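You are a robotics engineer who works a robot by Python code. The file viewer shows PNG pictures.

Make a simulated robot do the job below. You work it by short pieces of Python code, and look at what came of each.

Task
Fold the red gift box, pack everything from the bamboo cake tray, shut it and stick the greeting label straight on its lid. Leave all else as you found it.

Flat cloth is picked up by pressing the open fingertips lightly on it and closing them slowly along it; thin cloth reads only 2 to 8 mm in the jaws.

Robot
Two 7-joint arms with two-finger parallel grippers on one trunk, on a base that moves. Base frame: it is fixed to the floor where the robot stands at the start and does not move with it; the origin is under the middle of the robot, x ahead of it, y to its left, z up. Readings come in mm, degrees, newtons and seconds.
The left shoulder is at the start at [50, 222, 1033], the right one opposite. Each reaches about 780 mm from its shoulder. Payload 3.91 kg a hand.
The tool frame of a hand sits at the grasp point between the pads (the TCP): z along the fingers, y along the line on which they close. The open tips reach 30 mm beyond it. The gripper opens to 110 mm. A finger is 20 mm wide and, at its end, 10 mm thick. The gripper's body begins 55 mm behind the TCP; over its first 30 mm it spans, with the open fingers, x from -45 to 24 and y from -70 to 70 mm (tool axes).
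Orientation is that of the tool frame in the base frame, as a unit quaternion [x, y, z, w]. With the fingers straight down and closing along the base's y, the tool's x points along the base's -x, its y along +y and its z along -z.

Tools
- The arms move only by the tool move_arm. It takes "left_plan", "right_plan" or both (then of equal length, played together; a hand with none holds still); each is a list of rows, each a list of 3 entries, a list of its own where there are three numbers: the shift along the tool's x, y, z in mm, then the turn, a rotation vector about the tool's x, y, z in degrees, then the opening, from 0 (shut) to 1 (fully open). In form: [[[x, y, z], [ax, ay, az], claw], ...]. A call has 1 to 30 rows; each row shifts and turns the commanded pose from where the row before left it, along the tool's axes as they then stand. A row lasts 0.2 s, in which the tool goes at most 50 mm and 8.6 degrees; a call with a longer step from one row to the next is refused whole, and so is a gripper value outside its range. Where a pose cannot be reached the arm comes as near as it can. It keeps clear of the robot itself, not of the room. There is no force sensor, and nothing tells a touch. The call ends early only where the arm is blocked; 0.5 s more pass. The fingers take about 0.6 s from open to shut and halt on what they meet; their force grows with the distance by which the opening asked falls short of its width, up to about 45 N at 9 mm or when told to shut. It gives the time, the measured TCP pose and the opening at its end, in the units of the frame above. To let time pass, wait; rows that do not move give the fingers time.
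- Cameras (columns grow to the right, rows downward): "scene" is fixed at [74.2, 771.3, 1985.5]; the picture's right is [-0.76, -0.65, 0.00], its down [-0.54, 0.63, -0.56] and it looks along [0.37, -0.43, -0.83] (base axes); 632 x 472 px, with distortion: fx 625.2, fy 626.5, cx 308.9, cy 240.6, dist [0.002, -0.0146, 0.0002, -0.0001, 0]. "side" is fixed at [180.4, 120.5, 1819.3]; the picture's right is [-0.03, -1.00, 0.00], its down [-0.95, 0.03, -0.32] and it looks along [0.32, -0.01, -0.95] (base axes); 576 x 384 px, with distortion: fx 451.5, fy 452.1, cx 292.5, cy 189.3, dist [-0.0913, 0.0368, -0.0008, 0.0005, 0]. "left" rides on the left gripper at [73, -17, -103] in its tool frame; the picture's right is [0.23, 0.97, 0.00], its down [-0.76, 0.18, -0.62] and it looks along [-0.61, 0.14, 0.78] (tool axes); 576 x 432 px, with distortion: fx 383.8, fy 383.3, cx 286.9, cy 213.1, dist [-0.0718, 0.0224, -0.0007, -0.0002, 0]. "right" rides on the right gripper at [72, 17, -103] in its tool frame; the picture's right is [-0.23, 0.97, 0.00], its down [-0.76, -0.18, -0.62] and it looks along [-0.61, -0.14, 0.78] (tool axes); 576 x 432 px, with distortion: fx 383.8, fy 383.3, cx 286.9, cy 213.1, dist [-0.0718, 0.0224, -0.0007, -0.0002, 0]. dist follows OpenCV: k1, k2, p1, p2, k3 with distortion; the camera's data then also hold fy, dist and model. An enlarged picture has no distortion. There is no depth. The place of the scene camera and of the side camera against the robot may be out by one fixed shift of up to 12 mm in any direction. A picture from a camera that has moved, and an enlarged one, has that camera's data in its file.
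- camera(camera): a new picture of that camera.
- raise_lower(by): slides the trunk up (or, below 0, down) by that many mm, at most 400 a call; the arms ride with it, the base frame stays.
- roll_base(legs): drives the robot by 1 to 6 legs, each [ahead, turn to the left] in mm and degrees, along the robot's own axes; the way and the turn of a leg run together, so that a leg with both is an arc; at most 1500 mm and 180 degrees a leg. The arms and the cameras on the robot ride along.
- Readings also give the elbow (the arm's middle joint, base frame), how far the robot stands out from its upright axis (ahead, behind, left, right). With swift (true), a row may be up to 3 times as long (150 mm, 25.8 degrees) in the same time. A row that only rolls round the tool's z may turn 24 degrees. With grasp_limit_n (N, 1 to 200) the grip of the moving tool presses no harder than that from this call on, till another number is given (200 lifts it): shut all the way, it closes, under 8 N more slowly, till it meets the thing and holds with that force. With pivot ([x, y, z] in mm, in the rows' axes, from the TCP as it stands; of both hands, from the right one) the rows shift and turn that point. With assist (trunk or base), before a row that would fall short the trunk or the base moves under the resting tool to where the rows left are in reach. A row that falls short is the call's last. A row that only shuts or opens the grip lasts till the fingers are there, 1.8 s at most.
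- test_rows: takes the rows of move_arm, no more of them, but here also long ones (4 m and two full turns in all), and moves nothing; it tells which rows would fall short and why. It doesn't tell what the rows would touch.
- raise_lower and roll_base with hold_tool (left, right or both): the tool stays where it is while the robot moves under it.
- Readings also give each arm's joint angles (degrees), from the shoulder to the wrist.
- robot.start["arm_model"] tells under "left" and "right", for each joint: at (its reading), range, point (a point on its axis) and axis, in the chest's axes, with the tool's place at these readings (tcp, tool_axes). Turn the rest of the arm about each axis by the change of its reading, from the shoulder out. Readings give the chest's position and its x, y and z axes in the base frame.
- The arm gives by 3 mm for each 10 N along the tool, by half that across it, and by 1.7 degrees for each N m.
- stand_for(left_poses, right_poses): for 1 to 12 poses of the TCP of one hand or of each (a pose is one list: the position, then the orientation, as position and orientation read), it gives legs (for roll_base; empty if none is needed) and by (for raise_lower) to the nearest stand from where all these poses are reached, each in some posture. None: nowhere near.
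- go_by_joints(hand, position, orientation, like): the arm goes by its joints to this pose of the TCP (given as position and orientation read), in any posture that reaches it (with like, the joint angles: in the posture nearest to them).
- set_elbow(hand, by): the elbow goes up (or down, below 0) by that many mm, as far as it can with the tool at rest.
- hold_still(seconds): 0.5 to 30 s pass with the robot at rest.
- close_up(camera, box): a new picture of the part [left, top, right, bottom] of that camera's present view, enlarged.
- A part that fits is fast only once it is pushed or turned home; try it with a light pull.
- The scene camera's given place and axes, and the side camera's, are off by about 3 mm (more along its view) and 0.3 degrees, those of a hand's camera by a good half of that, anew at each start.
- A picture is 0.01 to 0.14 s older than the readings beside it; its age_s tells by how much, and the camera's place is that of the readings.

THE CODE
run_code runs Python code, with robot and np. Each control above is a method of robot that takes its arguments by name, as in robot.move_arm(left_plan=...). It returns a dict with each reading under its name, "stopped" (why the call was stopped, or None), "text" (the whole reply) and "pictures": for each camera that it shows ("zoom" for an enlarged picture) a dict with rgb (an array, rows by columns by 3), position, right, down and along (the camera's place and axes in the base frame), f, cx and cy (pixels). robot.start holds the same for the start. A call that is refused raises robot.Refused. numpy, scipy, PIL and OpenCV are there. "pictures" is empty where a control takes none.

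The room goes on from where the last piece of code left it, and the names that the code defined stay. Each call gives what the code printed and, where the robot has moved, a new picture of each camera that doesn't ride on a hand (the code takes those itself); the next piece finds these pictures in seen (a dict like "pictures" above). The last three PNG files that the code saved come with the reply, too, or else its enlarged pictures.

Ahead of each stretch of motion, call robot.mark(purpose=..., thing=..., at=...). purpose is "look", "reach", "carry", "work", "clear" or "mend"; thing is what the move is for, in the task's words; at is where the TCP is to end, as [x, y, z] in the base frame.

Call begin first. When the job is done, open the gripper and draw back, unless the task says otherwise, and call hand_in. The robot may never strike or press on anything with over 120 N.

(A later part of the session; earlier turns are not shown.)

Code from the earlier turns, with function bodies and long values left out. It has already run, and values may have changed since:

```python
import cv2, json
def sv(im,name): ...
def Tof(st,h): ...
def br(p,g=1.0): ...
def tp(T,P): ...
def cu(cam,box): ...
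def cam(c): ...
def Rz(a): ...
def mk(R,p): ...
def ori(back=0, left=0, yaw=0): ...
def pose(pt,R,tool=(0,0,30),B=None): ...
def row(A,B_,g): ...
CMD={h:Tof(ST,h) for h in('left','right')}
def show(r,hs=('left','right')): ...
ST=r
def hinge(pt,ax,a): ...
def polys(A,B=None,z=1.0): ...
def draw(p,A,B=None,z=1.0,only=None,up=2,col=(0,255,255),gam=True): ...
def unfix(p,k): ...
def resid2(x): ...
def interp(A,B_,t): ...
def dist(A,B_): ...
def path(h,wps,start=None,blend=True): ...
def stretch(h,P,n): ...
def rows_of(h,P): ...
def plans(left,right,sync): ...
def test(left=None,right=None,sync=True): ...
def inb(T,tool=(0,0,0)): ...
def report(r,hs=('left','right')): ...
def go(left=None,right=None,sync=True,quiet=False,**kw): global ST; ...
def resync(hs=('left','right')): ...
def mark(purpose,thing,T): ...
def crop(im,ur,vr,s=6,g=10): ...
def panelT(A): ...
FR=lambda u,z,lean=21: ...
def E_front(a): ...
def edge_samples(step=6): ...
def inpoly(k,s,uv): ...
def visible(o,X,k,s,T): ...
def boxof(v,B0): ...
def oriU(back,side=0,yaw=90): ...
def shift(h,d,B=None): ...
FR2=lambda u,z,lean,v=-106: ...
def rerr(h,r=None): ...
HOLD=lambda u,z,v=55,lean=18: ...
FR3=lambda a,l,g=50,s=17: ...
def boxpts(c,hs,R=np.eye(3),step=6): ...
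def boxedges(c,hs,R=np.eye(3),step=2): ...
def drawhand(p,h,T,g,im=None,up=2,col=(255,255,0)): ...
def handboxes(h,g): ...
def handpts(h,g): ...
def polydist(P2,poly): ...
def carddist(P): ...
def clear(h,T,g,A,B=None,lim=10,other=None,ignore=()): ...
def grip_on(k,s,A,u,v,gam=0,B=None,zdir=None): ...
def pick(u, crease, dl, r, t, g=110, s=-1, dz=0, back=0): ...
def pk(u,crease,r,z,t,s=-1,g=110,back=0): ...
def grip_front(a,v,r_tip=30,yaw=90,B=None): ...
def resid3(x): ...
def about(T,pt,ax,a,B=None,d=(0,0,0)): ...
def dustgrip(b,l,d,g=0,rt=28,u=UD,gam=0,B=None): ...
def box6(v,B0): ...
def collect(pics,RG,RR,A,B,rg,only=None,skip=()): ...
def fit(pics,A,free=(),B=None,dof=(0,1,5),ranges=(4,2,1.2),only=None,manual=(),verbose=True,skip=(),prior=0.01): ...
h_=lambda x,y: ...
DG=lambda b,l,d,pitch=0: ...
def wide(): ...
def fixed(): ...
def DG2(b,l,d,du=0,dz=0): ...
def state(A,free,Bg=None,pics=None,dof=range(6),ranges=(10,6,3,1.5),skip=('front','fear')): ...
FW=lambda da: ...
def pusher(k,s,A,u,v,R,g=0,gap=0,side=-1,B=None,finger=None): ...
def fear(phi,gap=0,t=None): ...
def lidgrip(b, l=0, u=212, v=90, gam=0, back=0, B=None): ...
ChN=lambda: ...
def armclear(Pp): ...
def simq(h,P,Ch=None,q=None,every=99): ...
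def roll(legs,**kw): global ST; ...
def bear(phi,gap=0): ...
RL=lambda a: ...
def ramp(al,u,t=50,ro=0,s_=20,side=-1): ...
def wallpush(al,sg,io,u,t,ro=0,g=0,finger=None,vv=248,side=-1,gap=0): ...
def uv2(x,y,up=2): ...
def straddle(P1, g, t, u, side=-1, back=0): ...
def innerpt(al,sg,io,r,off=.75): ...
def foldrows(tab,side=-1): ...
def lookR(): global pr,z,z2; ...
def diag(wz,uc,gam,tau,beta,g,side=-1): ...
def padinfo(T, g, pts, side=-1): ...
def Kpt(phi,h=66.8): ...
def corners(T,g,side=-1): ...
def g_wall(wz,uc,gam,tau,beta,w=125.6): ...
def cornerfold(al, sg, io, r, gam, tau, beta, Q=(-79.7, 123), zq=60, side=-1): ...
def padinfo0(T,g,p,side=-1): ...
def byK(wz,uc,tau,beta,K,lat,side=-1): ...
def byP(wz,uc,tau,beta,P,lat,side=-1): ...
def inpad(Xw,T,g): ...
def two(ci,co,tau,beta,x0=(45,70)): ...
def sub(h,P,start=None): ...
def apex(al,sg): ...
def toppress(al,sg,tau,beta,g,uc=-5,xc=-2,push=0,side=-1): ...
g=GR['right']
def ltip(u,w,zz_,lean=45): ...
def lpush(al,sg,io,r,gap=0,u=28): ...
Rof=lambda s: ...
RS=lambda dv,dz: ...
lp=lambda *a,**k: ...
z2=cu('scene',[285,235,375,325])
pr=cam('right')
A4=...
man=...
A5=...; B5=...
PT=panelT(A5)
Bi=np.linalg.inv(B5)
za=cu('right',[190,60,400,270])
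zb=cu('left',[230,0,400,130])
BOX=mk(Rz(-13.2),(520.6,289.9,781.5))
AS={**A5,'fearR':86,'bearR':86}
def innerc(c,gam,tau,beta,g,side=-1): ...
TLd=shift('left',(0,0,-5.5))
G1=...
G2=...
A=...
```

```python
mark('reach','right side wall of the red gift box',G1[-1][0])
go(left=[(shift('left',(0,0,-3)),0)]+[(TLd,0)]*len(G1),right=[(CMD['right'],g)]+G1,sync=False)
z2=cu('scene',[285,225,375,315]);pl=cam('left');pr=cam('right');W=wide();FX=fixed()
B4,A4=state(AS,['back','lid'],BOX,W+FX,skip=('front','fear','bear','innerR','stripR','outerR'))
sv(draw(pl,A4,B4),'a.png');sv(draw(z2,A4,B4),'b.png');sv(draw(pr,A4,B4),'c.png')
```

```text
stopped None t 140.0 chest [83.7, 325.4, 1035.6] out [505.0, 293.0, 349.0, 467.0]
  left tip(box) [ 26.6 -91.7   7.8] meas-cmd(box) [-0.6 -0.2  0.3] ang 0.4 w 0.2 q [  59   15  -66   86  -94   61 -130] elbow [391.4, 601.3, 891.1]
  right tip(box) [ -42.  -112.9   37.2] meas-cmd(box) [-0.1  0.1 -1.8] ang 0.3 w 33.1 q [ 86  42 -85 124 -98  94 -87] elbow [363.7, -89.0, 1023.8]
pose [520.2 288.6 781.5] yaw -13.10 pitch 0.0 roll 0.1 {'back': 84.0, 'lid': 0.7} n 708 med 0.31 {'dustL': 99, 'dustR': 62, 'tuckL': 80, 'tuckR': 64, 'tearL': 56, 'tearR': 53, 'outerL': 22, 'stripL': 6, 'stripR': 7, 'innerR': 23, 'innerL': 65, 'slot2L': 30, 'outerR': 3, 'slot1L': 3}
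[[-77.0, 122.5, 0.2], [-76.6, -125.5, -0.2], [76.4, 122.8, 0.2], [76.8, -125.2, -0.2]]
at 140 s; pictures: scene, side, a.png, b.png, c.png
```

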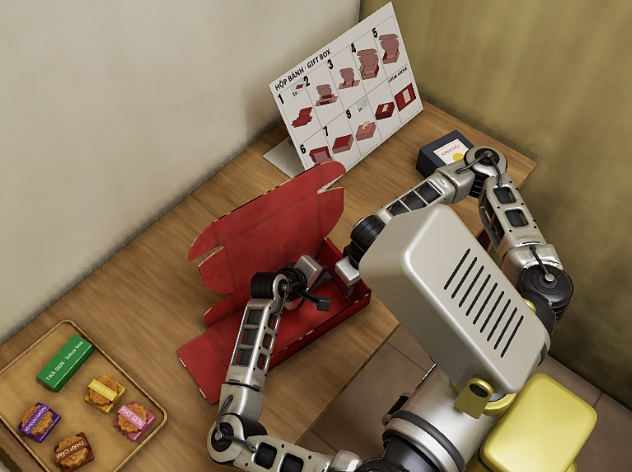

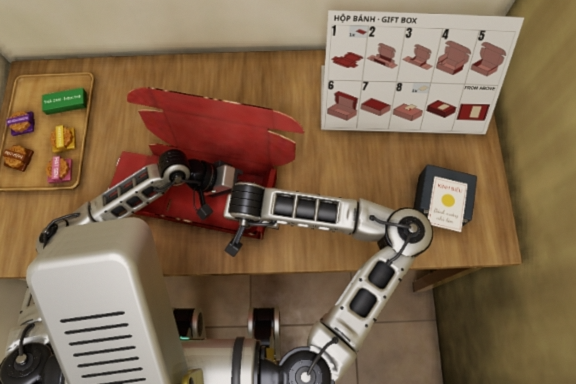

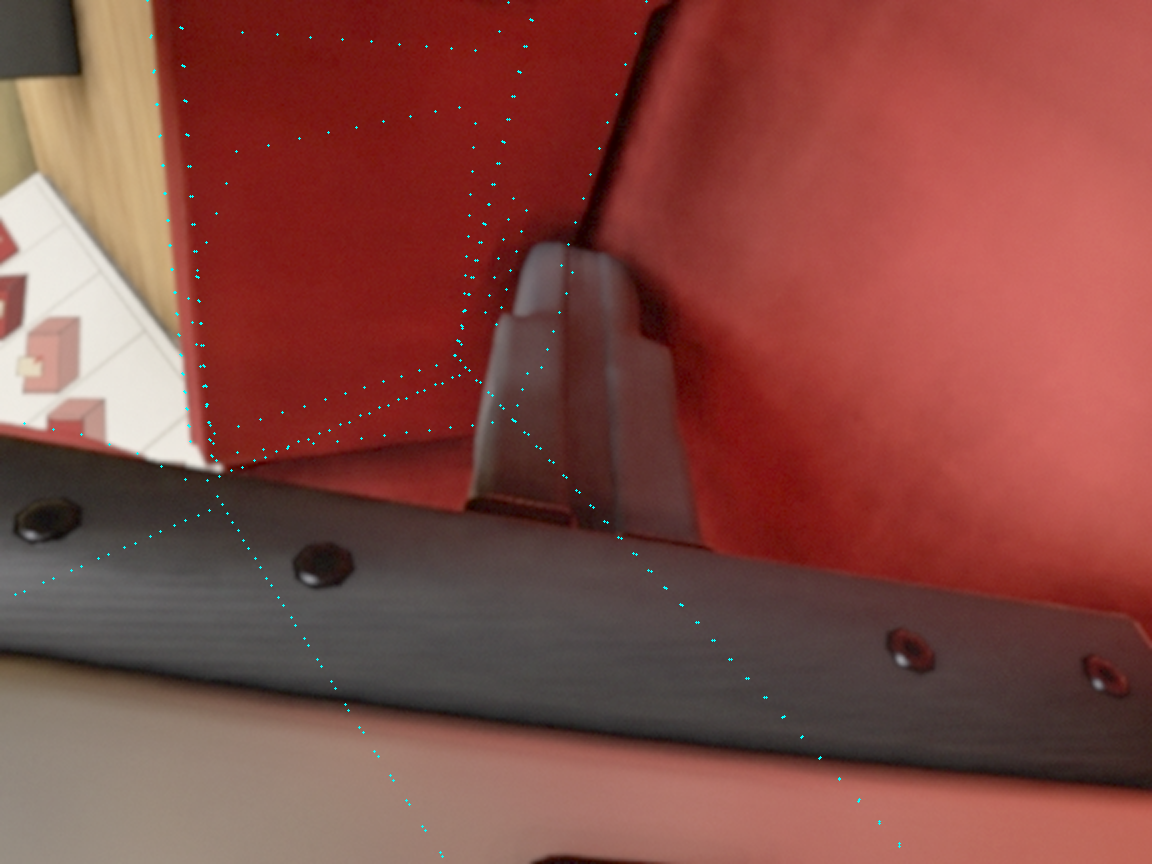

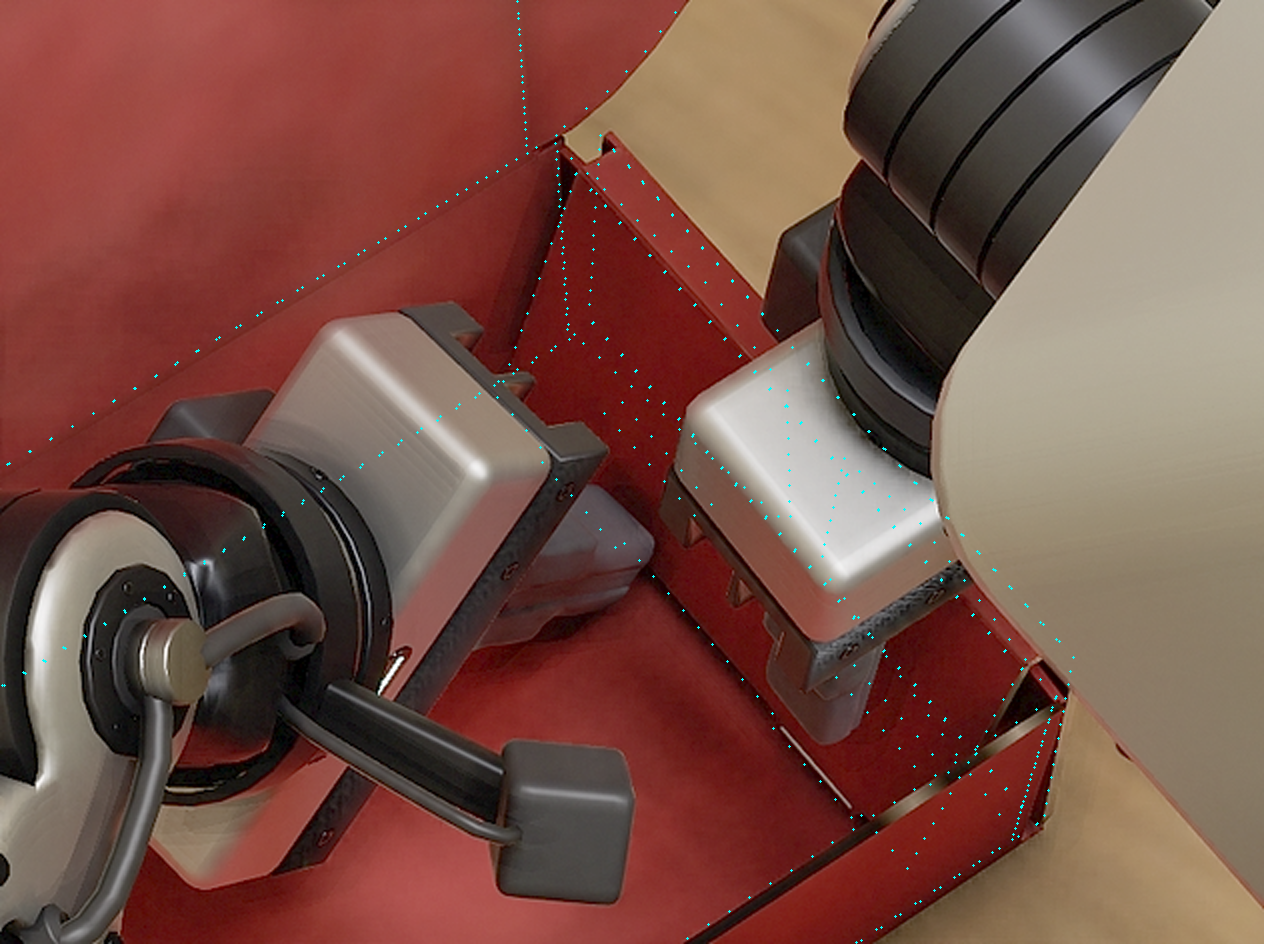

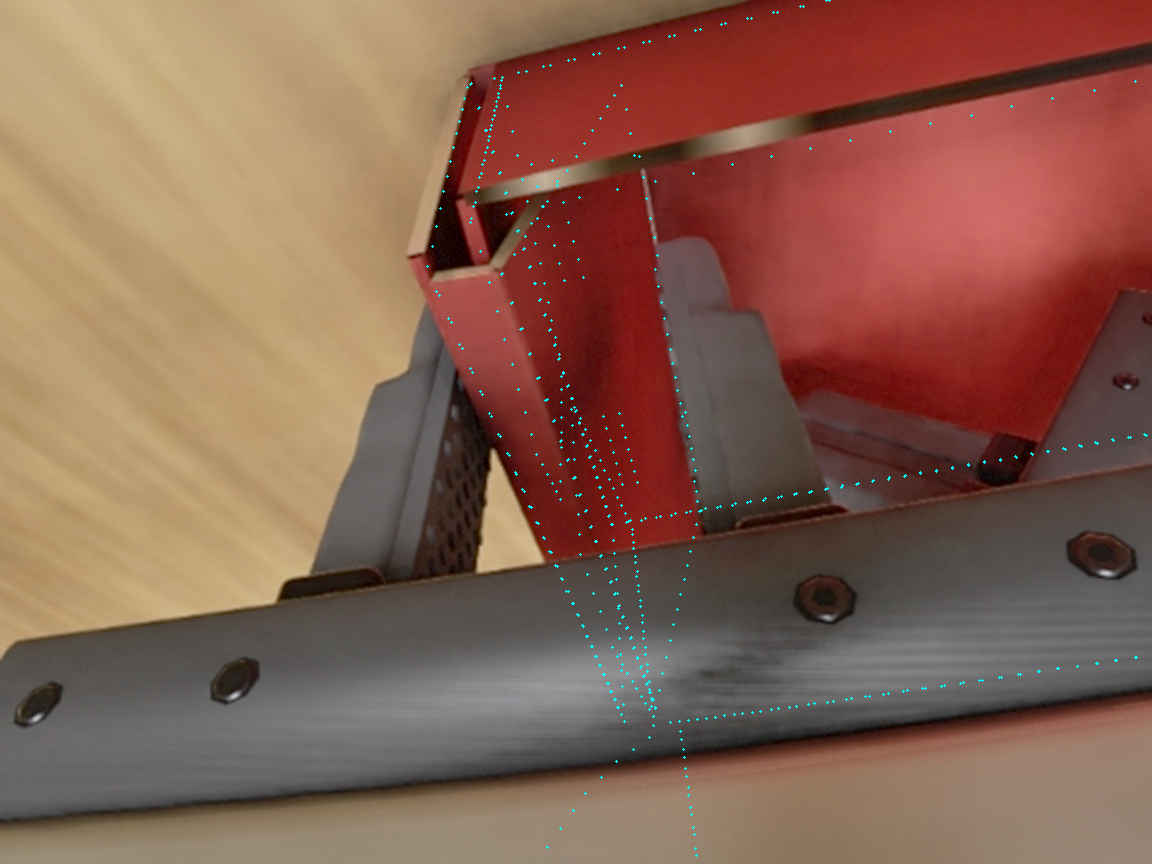

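```python
BOX=mk(Rz(-13.1),(520.2,288.5,781.5))
G2=[innerc(*a) for a in [((-42,101.5,36.5),0,0,7,24.5),((-42,106.5,34.5),0,0,7,18.8),((-42,111,33),0,0,7,14),((-42,114.3,32),0,0,7,10.3),((-42,116.2,30),0,0,7,6.5),((-42,116.2,28),0,0,7,6.5)]]
LL=[(TLd,0)]*2+[(shift('left',d),0) for d in((0,1,3),(0,4,7),(0,8,11),(0,12,14))]
mark('work','right side wall of the red gift box',G2[-1][0])
r=go(left=LL,right=G2,sync=False);print([l for l in r['text'].split('\n') if 'click' in l.lower() or 'hear' in l.lower()])
z2=cu('scene',[285,225,375,315]);pl=cam('left');pr=cam('right');W=wide();FX=fixed()
AS.update(outerR=90,stripR=90,innerR=90,front=83)
B4,A4=state(AS,['back','lid'],BOX,W+FX,skip=('front','fear','bear','innerR','stripR','outerR'))
sv(draw(pl,A4,B4),'a.png');sv(draw(z2,A4,B4),'b.png');sv(draw(pr,A4,B4),'c.png')
```

```text
stopped None t 142.1 chest [82.6, 324.4, 1034.8] out [507.0, 293.0, 358.0, 476.0]
  left tip(box) [ 26.3 -78.6  21.7] meas-cmd(box) [-1.  -0.6  0.3] ang 0.5 w 0.2 q [  60   16  -65   87  -93   63 -130] elbow [395.1, 612.0, 898.0]
  right tip(box) [ -42.  -116.9   38.2] meas-cmd(box) [ 0.   1.8 10.2] ang 1.4 w 15.6 q [ 86  44 -85 125 -98  92 -88] elbow [355.3, -94.8, 1024.1]
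[]
pose [521.3 289.2 781.4] yaw -13.28 pitch 0.1 roll 0.2 {'back': 84.1, 'lid': 0.5} n 706 med 0.30 {'dustL': 100, 'dustR': 70, 'tuckL': 80, 'tuckR': 64, 'tearL': 56, 'tearR': 50, 'outerR': 5, 'outerL': 28, 'stripR': 6, 'stripL': 6, 'innerL': 63, 'slot1L': 5, 'slot2L': 48, 'innerR': 6}
[[-75.4, 125.2, 0.4], [-76.2, -122.8, -0.3], [78.0, 124.7, 0.1], [77.2, -123.3, -0.6]]
at 142 s; pictures: scene, side, a.png, b.png, c.png
```

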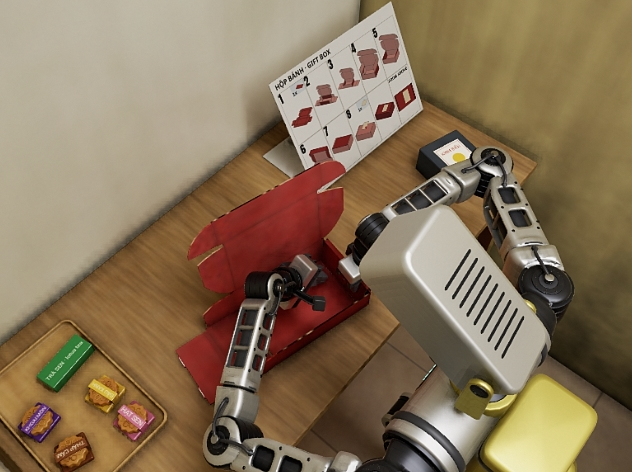

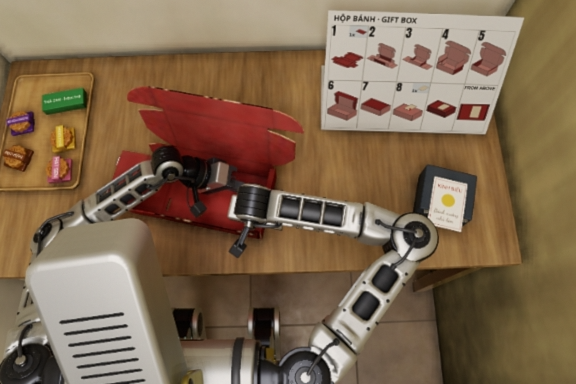

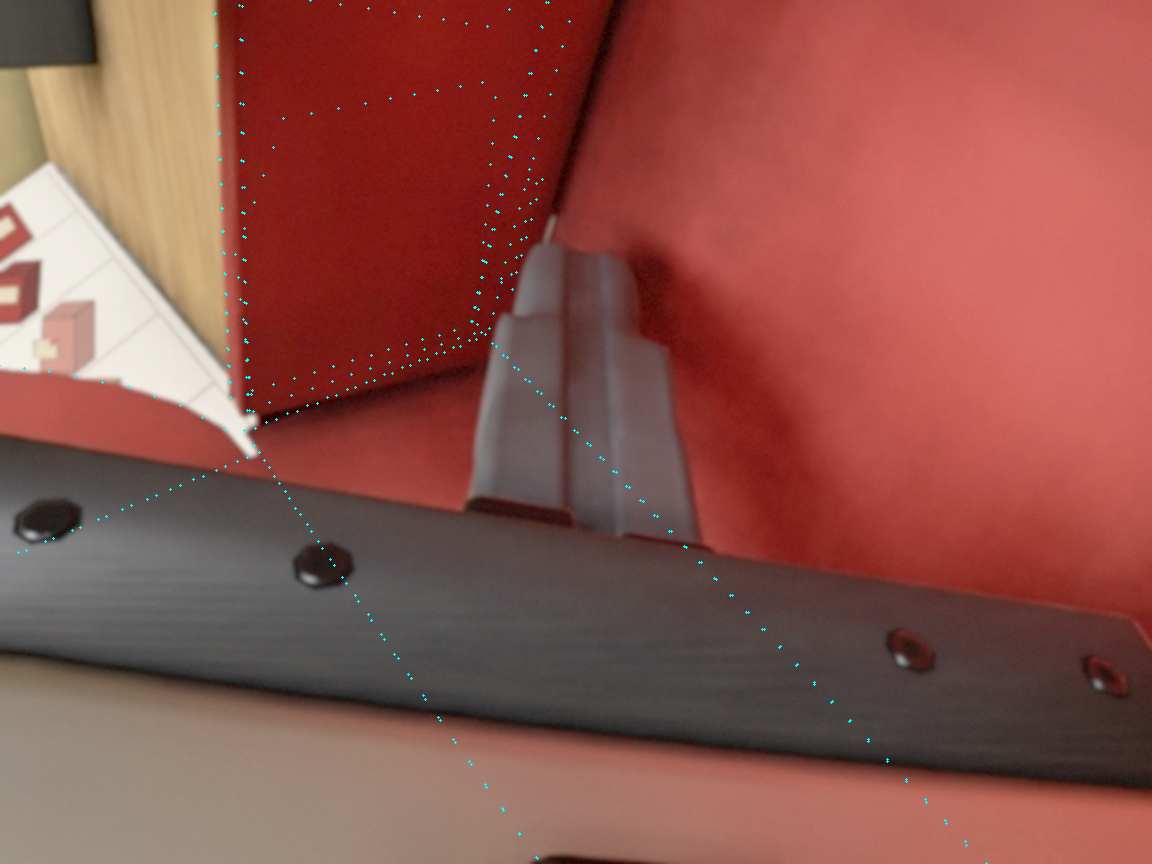

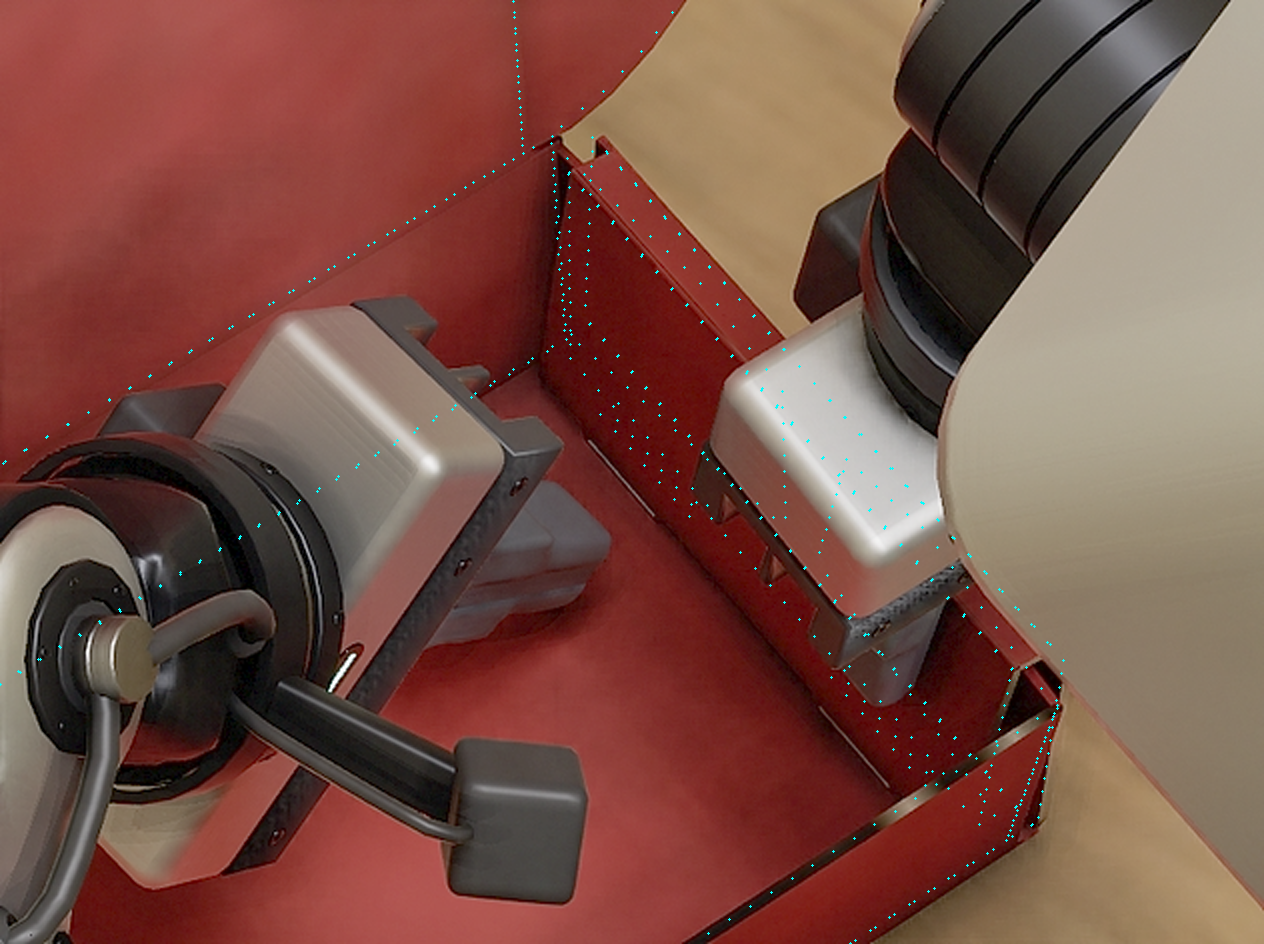

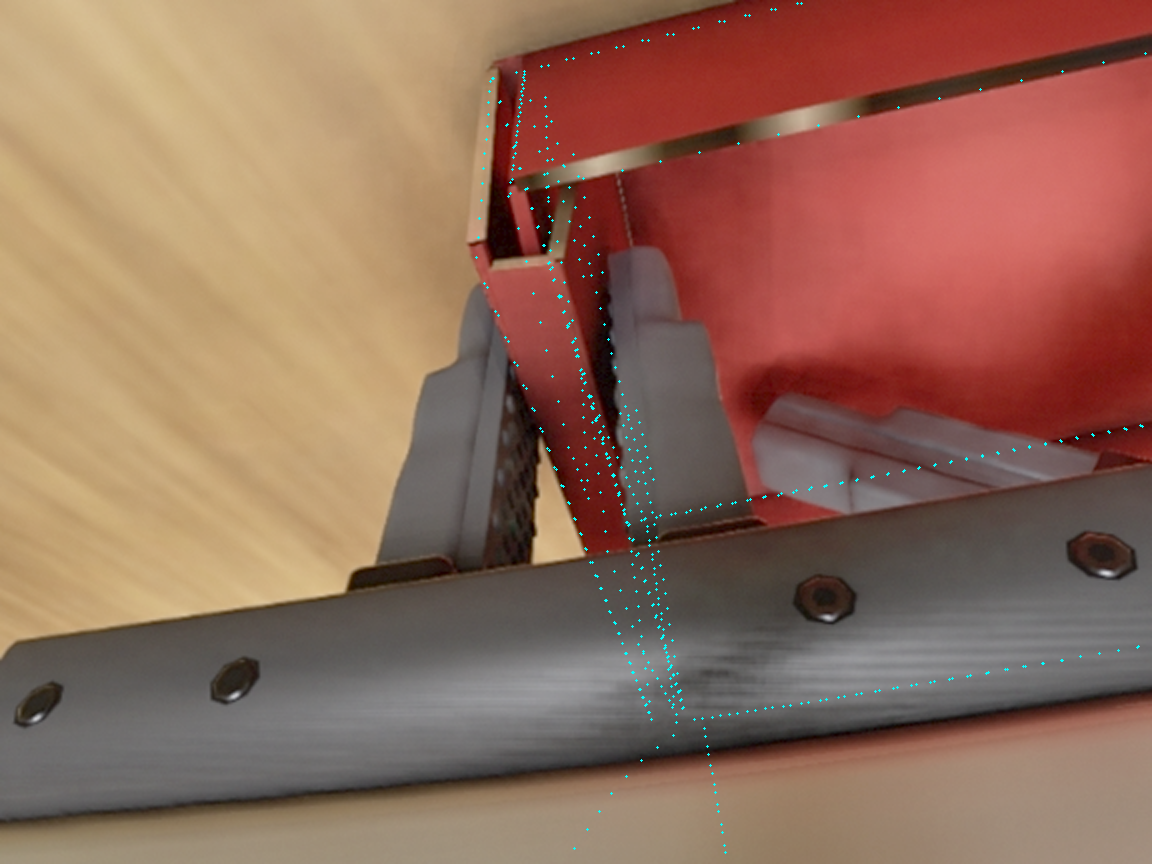

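```python
BOX=mk(Rz(-13.25),(521.1,289.1,781.5))
Rl=(np.linalg.inv(BOX)@CMD['left'])[:3,:3]
LL=[(pose(p,Rl),0) for p in((27,-90,15),(27,-99,12.5),(27,-103.5,13),(27,-107.5,13.5),(27,-110,13.5))]
RR=[(shift('right',d),6.5) for d in((0,.5,6),(0,1,10.5),(0,1,11),(0,1,11),(0,1,11))]
for (Tl,_),(Tr,_) in zip(LL,RR): print(clear('left',Tl,0,AS,lim=8,other=('right',Tr,11)))
mark('work','right inner wall of the red gift box',LL[-1][0])
r=go(left=LL,right=RR,sync=False);print(r['text'][600:])
z2=cu('scene',[285,225,375,315]);pl=cam('left');pr=cam('right');W=wide();FX=fixed()
B4,A4=state(AS,['back','lid'],BOX,W+FX,skip=('front','fear','bear','innerR','stripR','outerR'))
sv(draw(pl,A4,B4),'a.png');sv(draw(z2,A4,B4),'b.png');sv(draw(pr,A4,B4),'c.png')
```

```text
{'tip+1>table': 7.2, 'tip+1>baseR': 5.7}
{'tip+1>table': 4.7, 'tip+1>baseR': 3.2, 'tip-1>innerR': 6.8}
{'tip+1>table': 5.2, 'tip+1>baseR': 3.7, 'tip-1>innerR': 2.3, 'cam>otherhand': 4.1}
{'tip+1>table': 5.7, 'tip+1>baseR': 4.2, 'tip-1>bearR': 5.7, 'tip+1>innerR': 5.0, 'tip-1>innerR': 0.0, 'cam>otherhand': 0.2}
{'tip+1>table': 5.7, 'tip+1>baseR': 4.2, 'tip-1>bearR': 3.2, 'tip-1>outerR': 5.7, 'tip+1>innerR': 2.5, 'tip-1>innerR': 0.0, 'cam>otherhand': -2.1}
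stopped None t 143.3 chest [82.9, 324.7, 1034.9] out [503.0, 293.0, 334.0, 475.0]
  left tip(box) [  27.6 -107.1   12.5] meas-cmd(box) [ 0.7  2.9 -0.8] ang 0.4 w 0.2 q [  60   12  -67   84  -95   61 -129] elbow [395.5, 587.6, 893.8]
  right tip(box) [ -41.5 -120.    38.1] meas-cmd(box) [ 1.  -0.7 -0.9] ang 0.4 w 12.0 q [ 86  44 -85 125 -98  94 -87] elbow [358.5, -91.3, 1022.4]
 x, y, heading: [82.0, 325.6, -0.8]
stands out: [503.0, 293.0, 334.0, 475.0]
chest position: [82.9, 324.7, 1034.9]
chest axes: [[0.9999, -0.0116, 0.0], [0.0116, 0.9999, 0.0], [0.0, 0.0, 1.0]]
pose [521.7 289.4 781.6] yaw -13.30 pitch 0.3 roll 0.2 {'back': 84.1, 'lid': 0.5} n 693 med 0.29 {'dustL': 109, 'dustR': 68, 'tuckL': 80, 'tuckR': 63, 'tearL': 57, 'tearR': 49, 'outerR': 5, 'outerL': 17, 'stripR': 5, 'stripL': 6, 'innerL': 78, 'slot1L': 18, 'innerR': 3, 'slot2L': 28}
[[-76.1, 124.5, 0.8], [-76.3, -123.5, 0.2], [77.3, 124.4, -0.0], [77.1, -123.6, -0.7]]
at 143 s; pictures: scene, side, a.png, b.png, c.png
```

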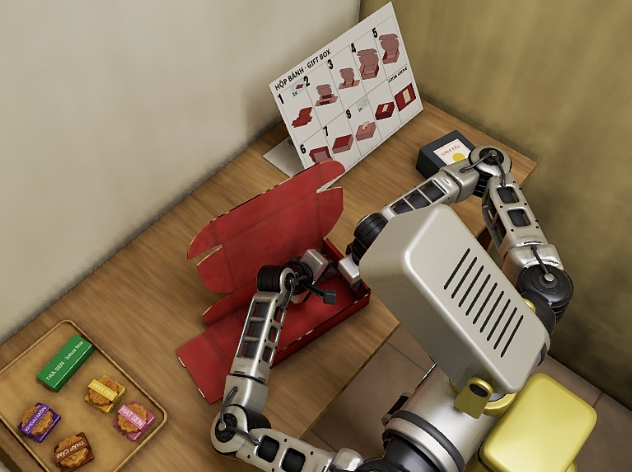

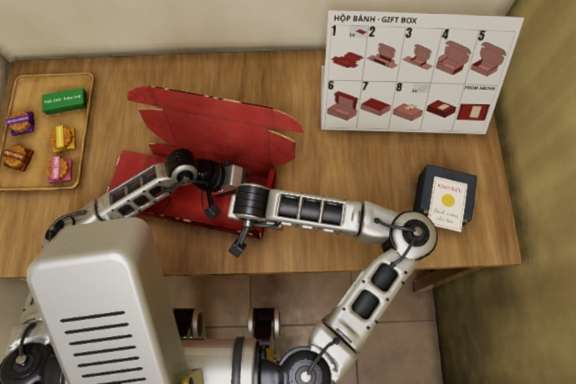

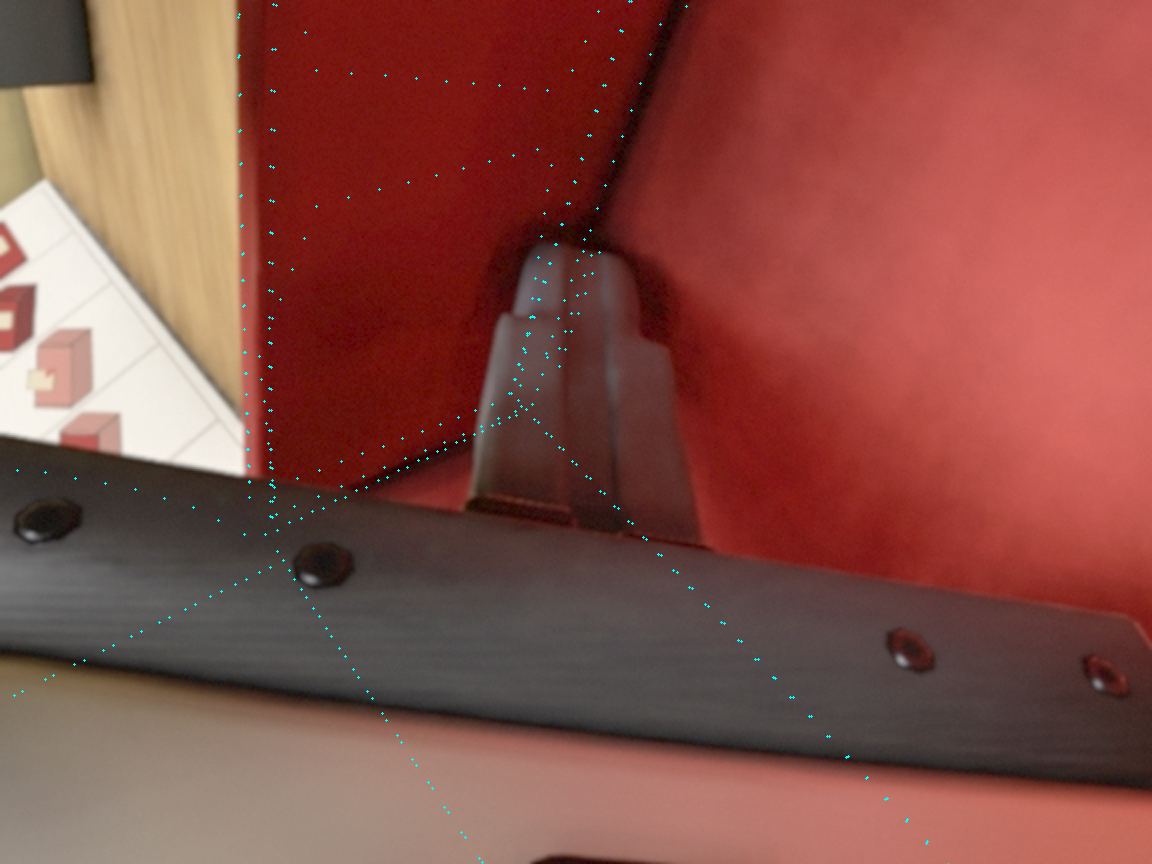

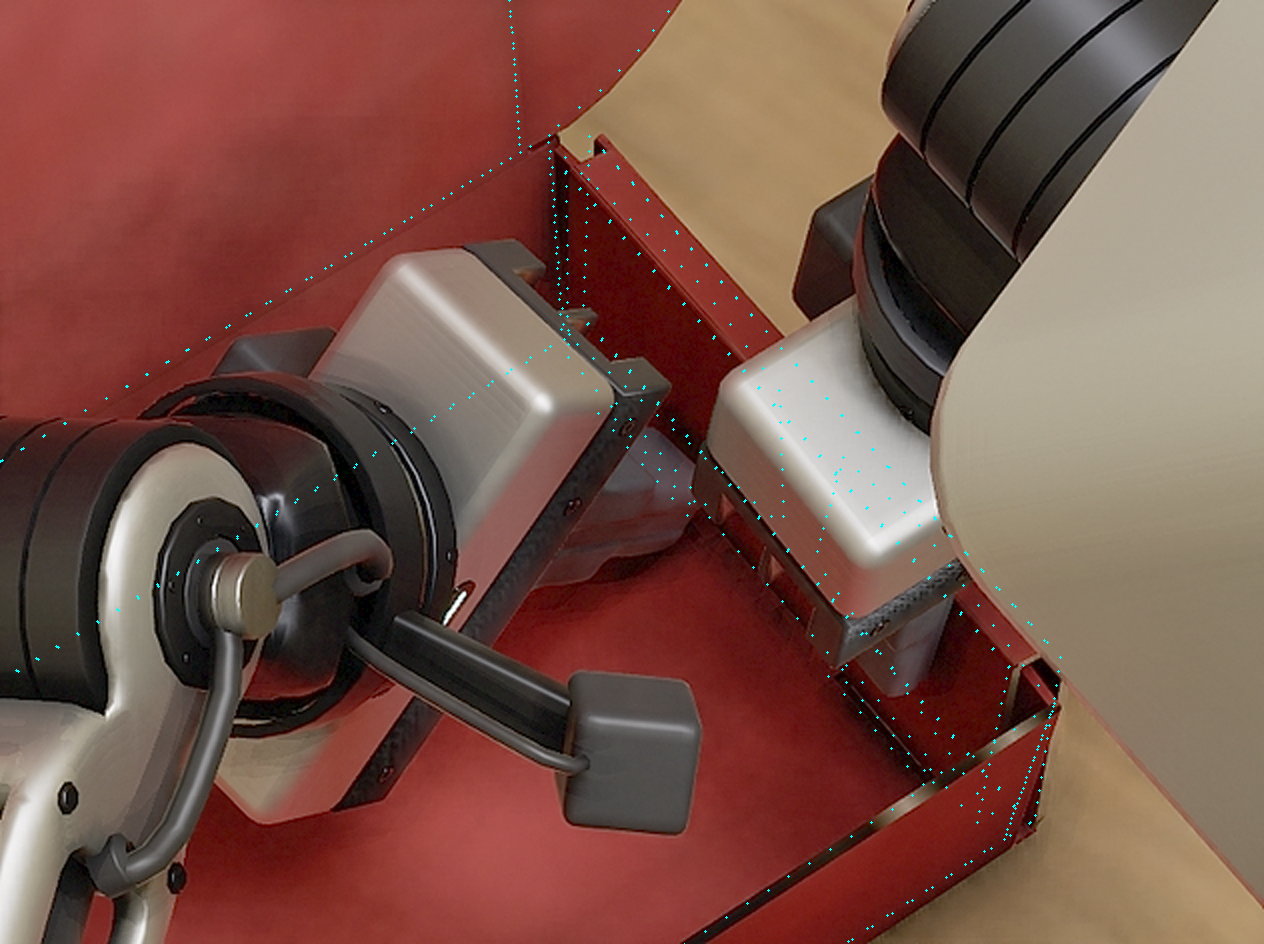

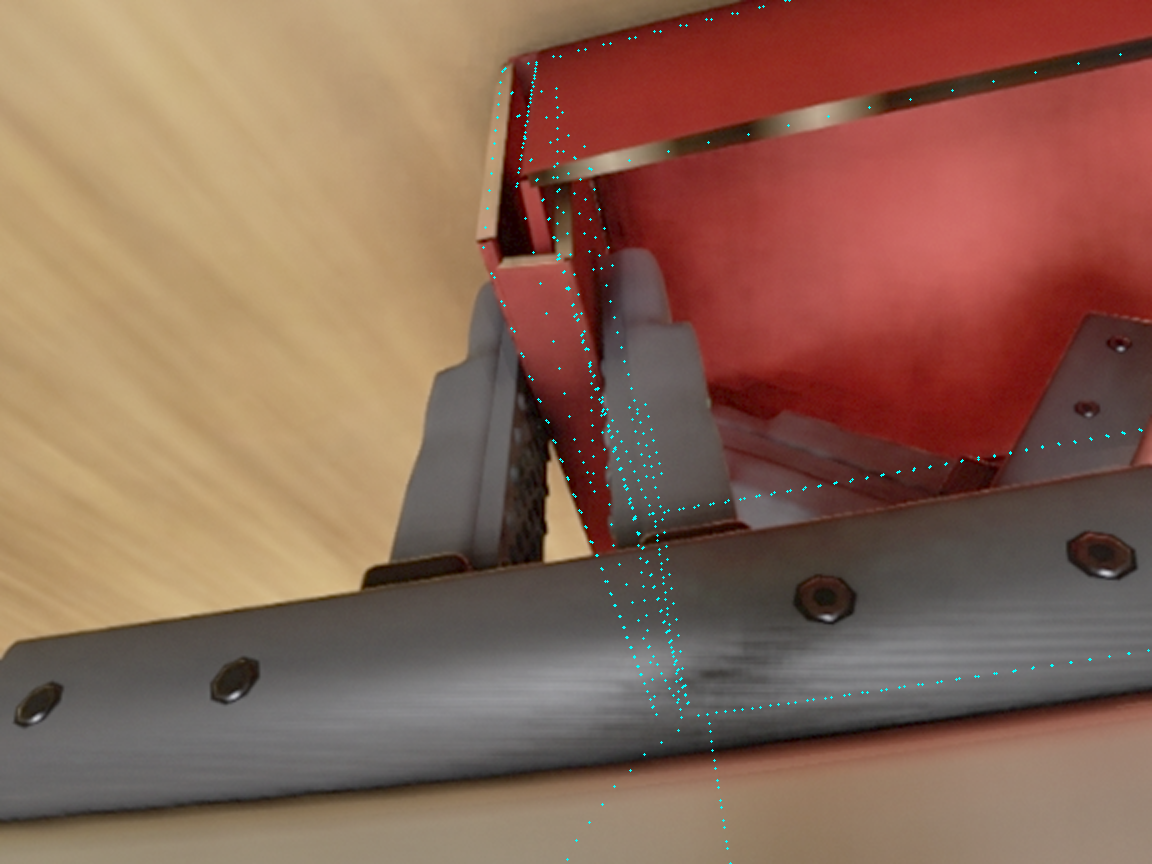

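```python
za=cu('scene',[335,275,365,298]);zb=cu('right',[230,20,350,150]);zc=cu('left',[290,0,400,130])
sv(cv2.resize(br(za),None,fx=2,fy=2,interpolation=cv2.INTER_CUBIC),'a.png');sv(draw(zb,AS,B4),'b.png');sv(draw(zc,AS,B4),'c.png')
print(ST.keys())
```

```text
dict_keys(['stopped', 'text', 'clock', 'left_position', 'left_orientation', 'left_width', 'left_joint angles', 'left_elbow', 'right_position', 'right_orientation', 'right_width', 'right_joint angles', 'right_elbow', "left joints allow a turn about the tool's z of", "right joints allow a turn about the tool's z of", 'trunk travel left (down, up)', 'robot x, y, heading', 'stands out', 'chest position', 'chest axes', 'pictures'])
at 143 s; pictures: a.png, b.png, c.png
```

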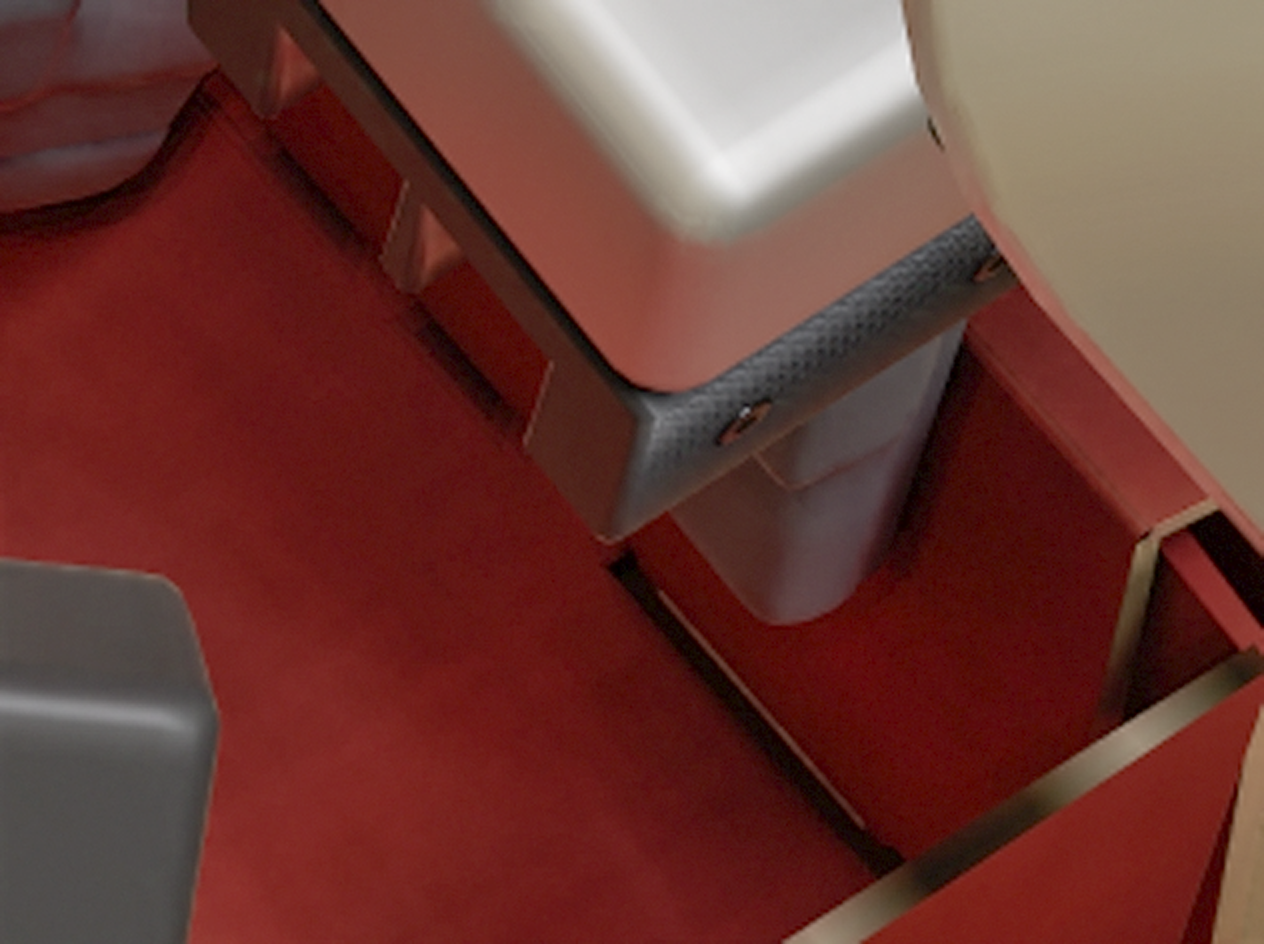

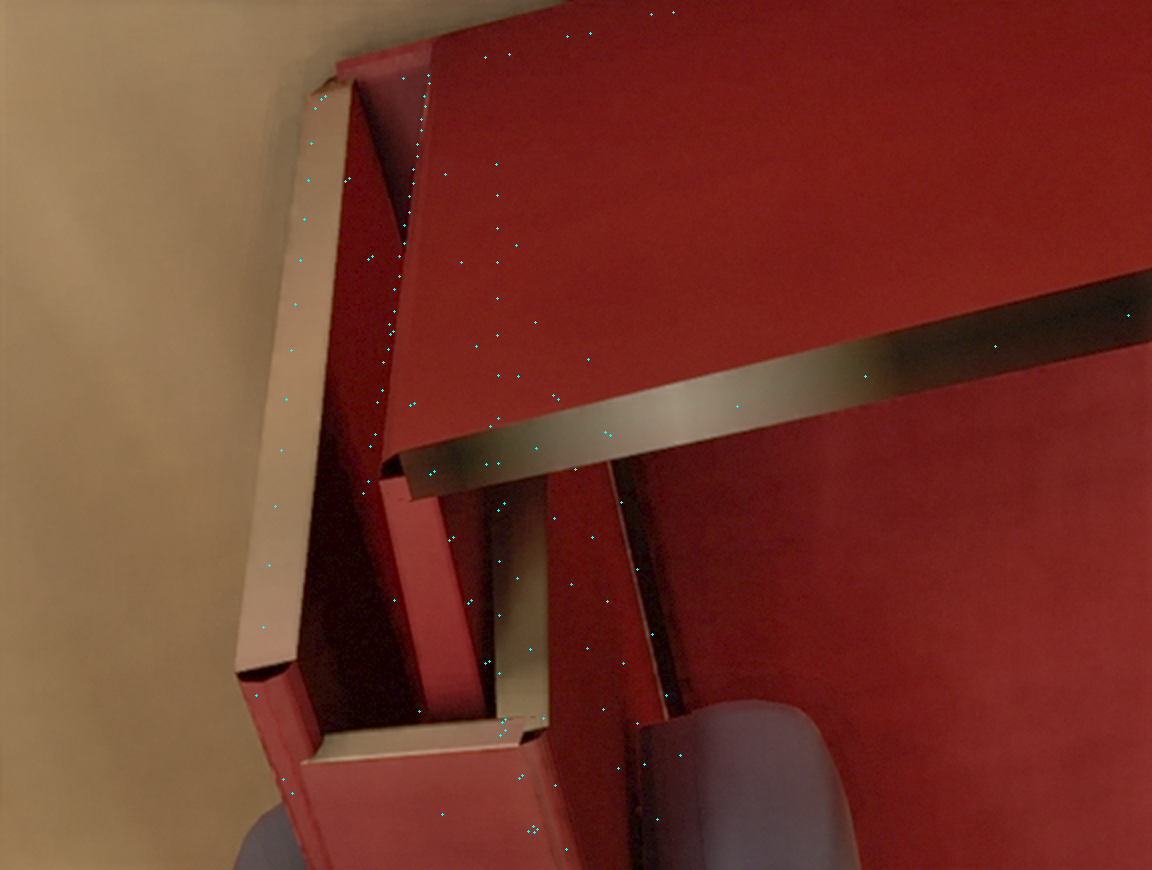

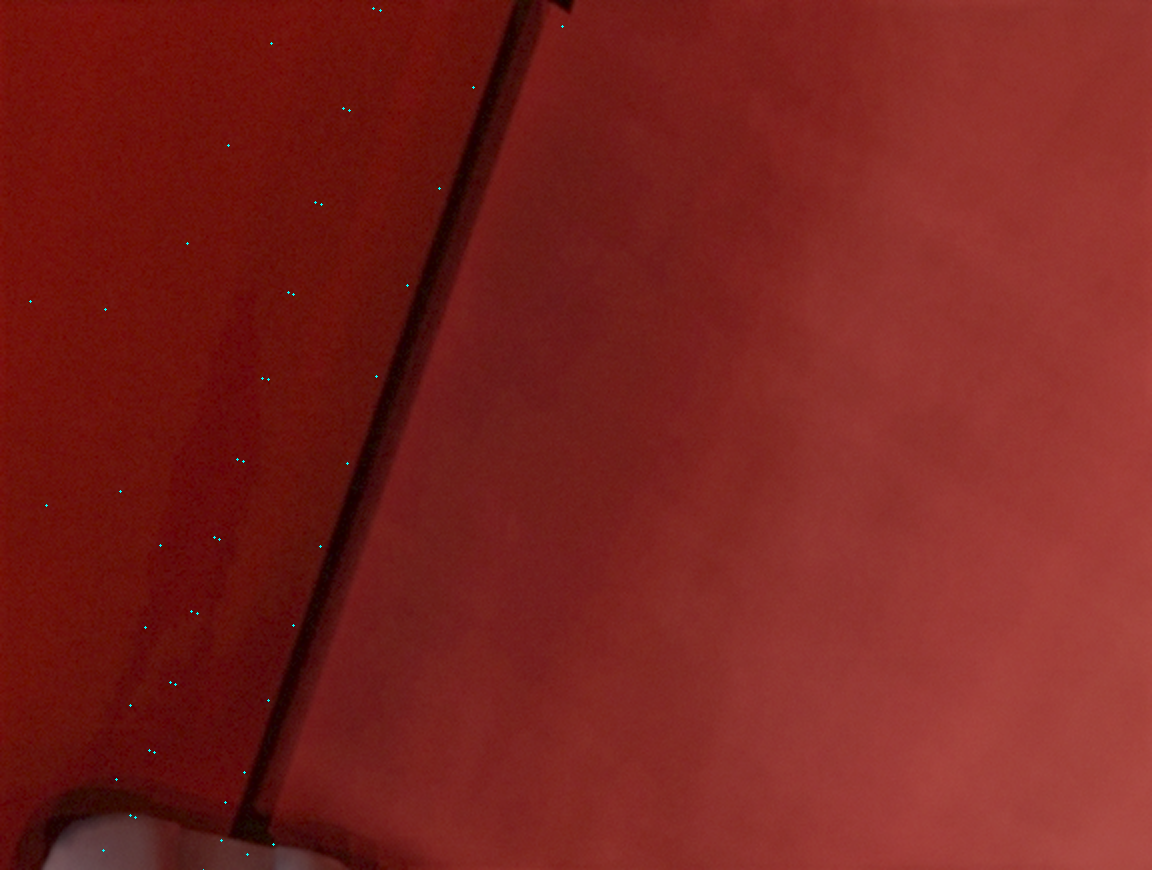

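```python
LL=[(shift('left',d),0) for d in((0,0,-1),(0,0,-2),(0,0,-2.5))]
RR=[(shift('right',d),6.5) for d in((0,0,-4),(0,0,-8),(0,0,-11))]
mark('work','right side wall of the red gift box',RR[-1][0])
r=go(left=LL,right=RR,sync=False)
za=cu('scene',[335,275,365,298]);zb=cu('right',[230,20,350,150]);zc=cu('left',[290,0,400,130])
sv(cv2.resize(br(za),None,fx=2,fy=2,interpolation=cv2.INTER_CUBIC),'a.png');sv(draw(zb,AS,B4),'b.png');sv(draw(zc,AS,B4),'c.png')
```

```text
stopped None t 144.1 chest [82.0, 324.7, 1035.3] out [501.0, 293.0, 334.0, 474.0]
  left tip(box) [  27.5 -107.1   12.3] meas-cmd(box) [0.4 2.8 1.5] ang 0.5 w 0.2 q [  60   12  -67   84  -95   60 -129] elbow [397.8, 588.0, 896.8]
  right tip(box) [ -41.5 -119.7   37.9] meas-cmd(box) [ 0.9 -0.4  9.9] ang 0.4 w 12.0 q [ 86  44 -85 124 -98  94 -87] elbow [357.3, -92.2, 1022.3]
at 144 s; pictures: scene, side, a.png, b.png, c.png
```

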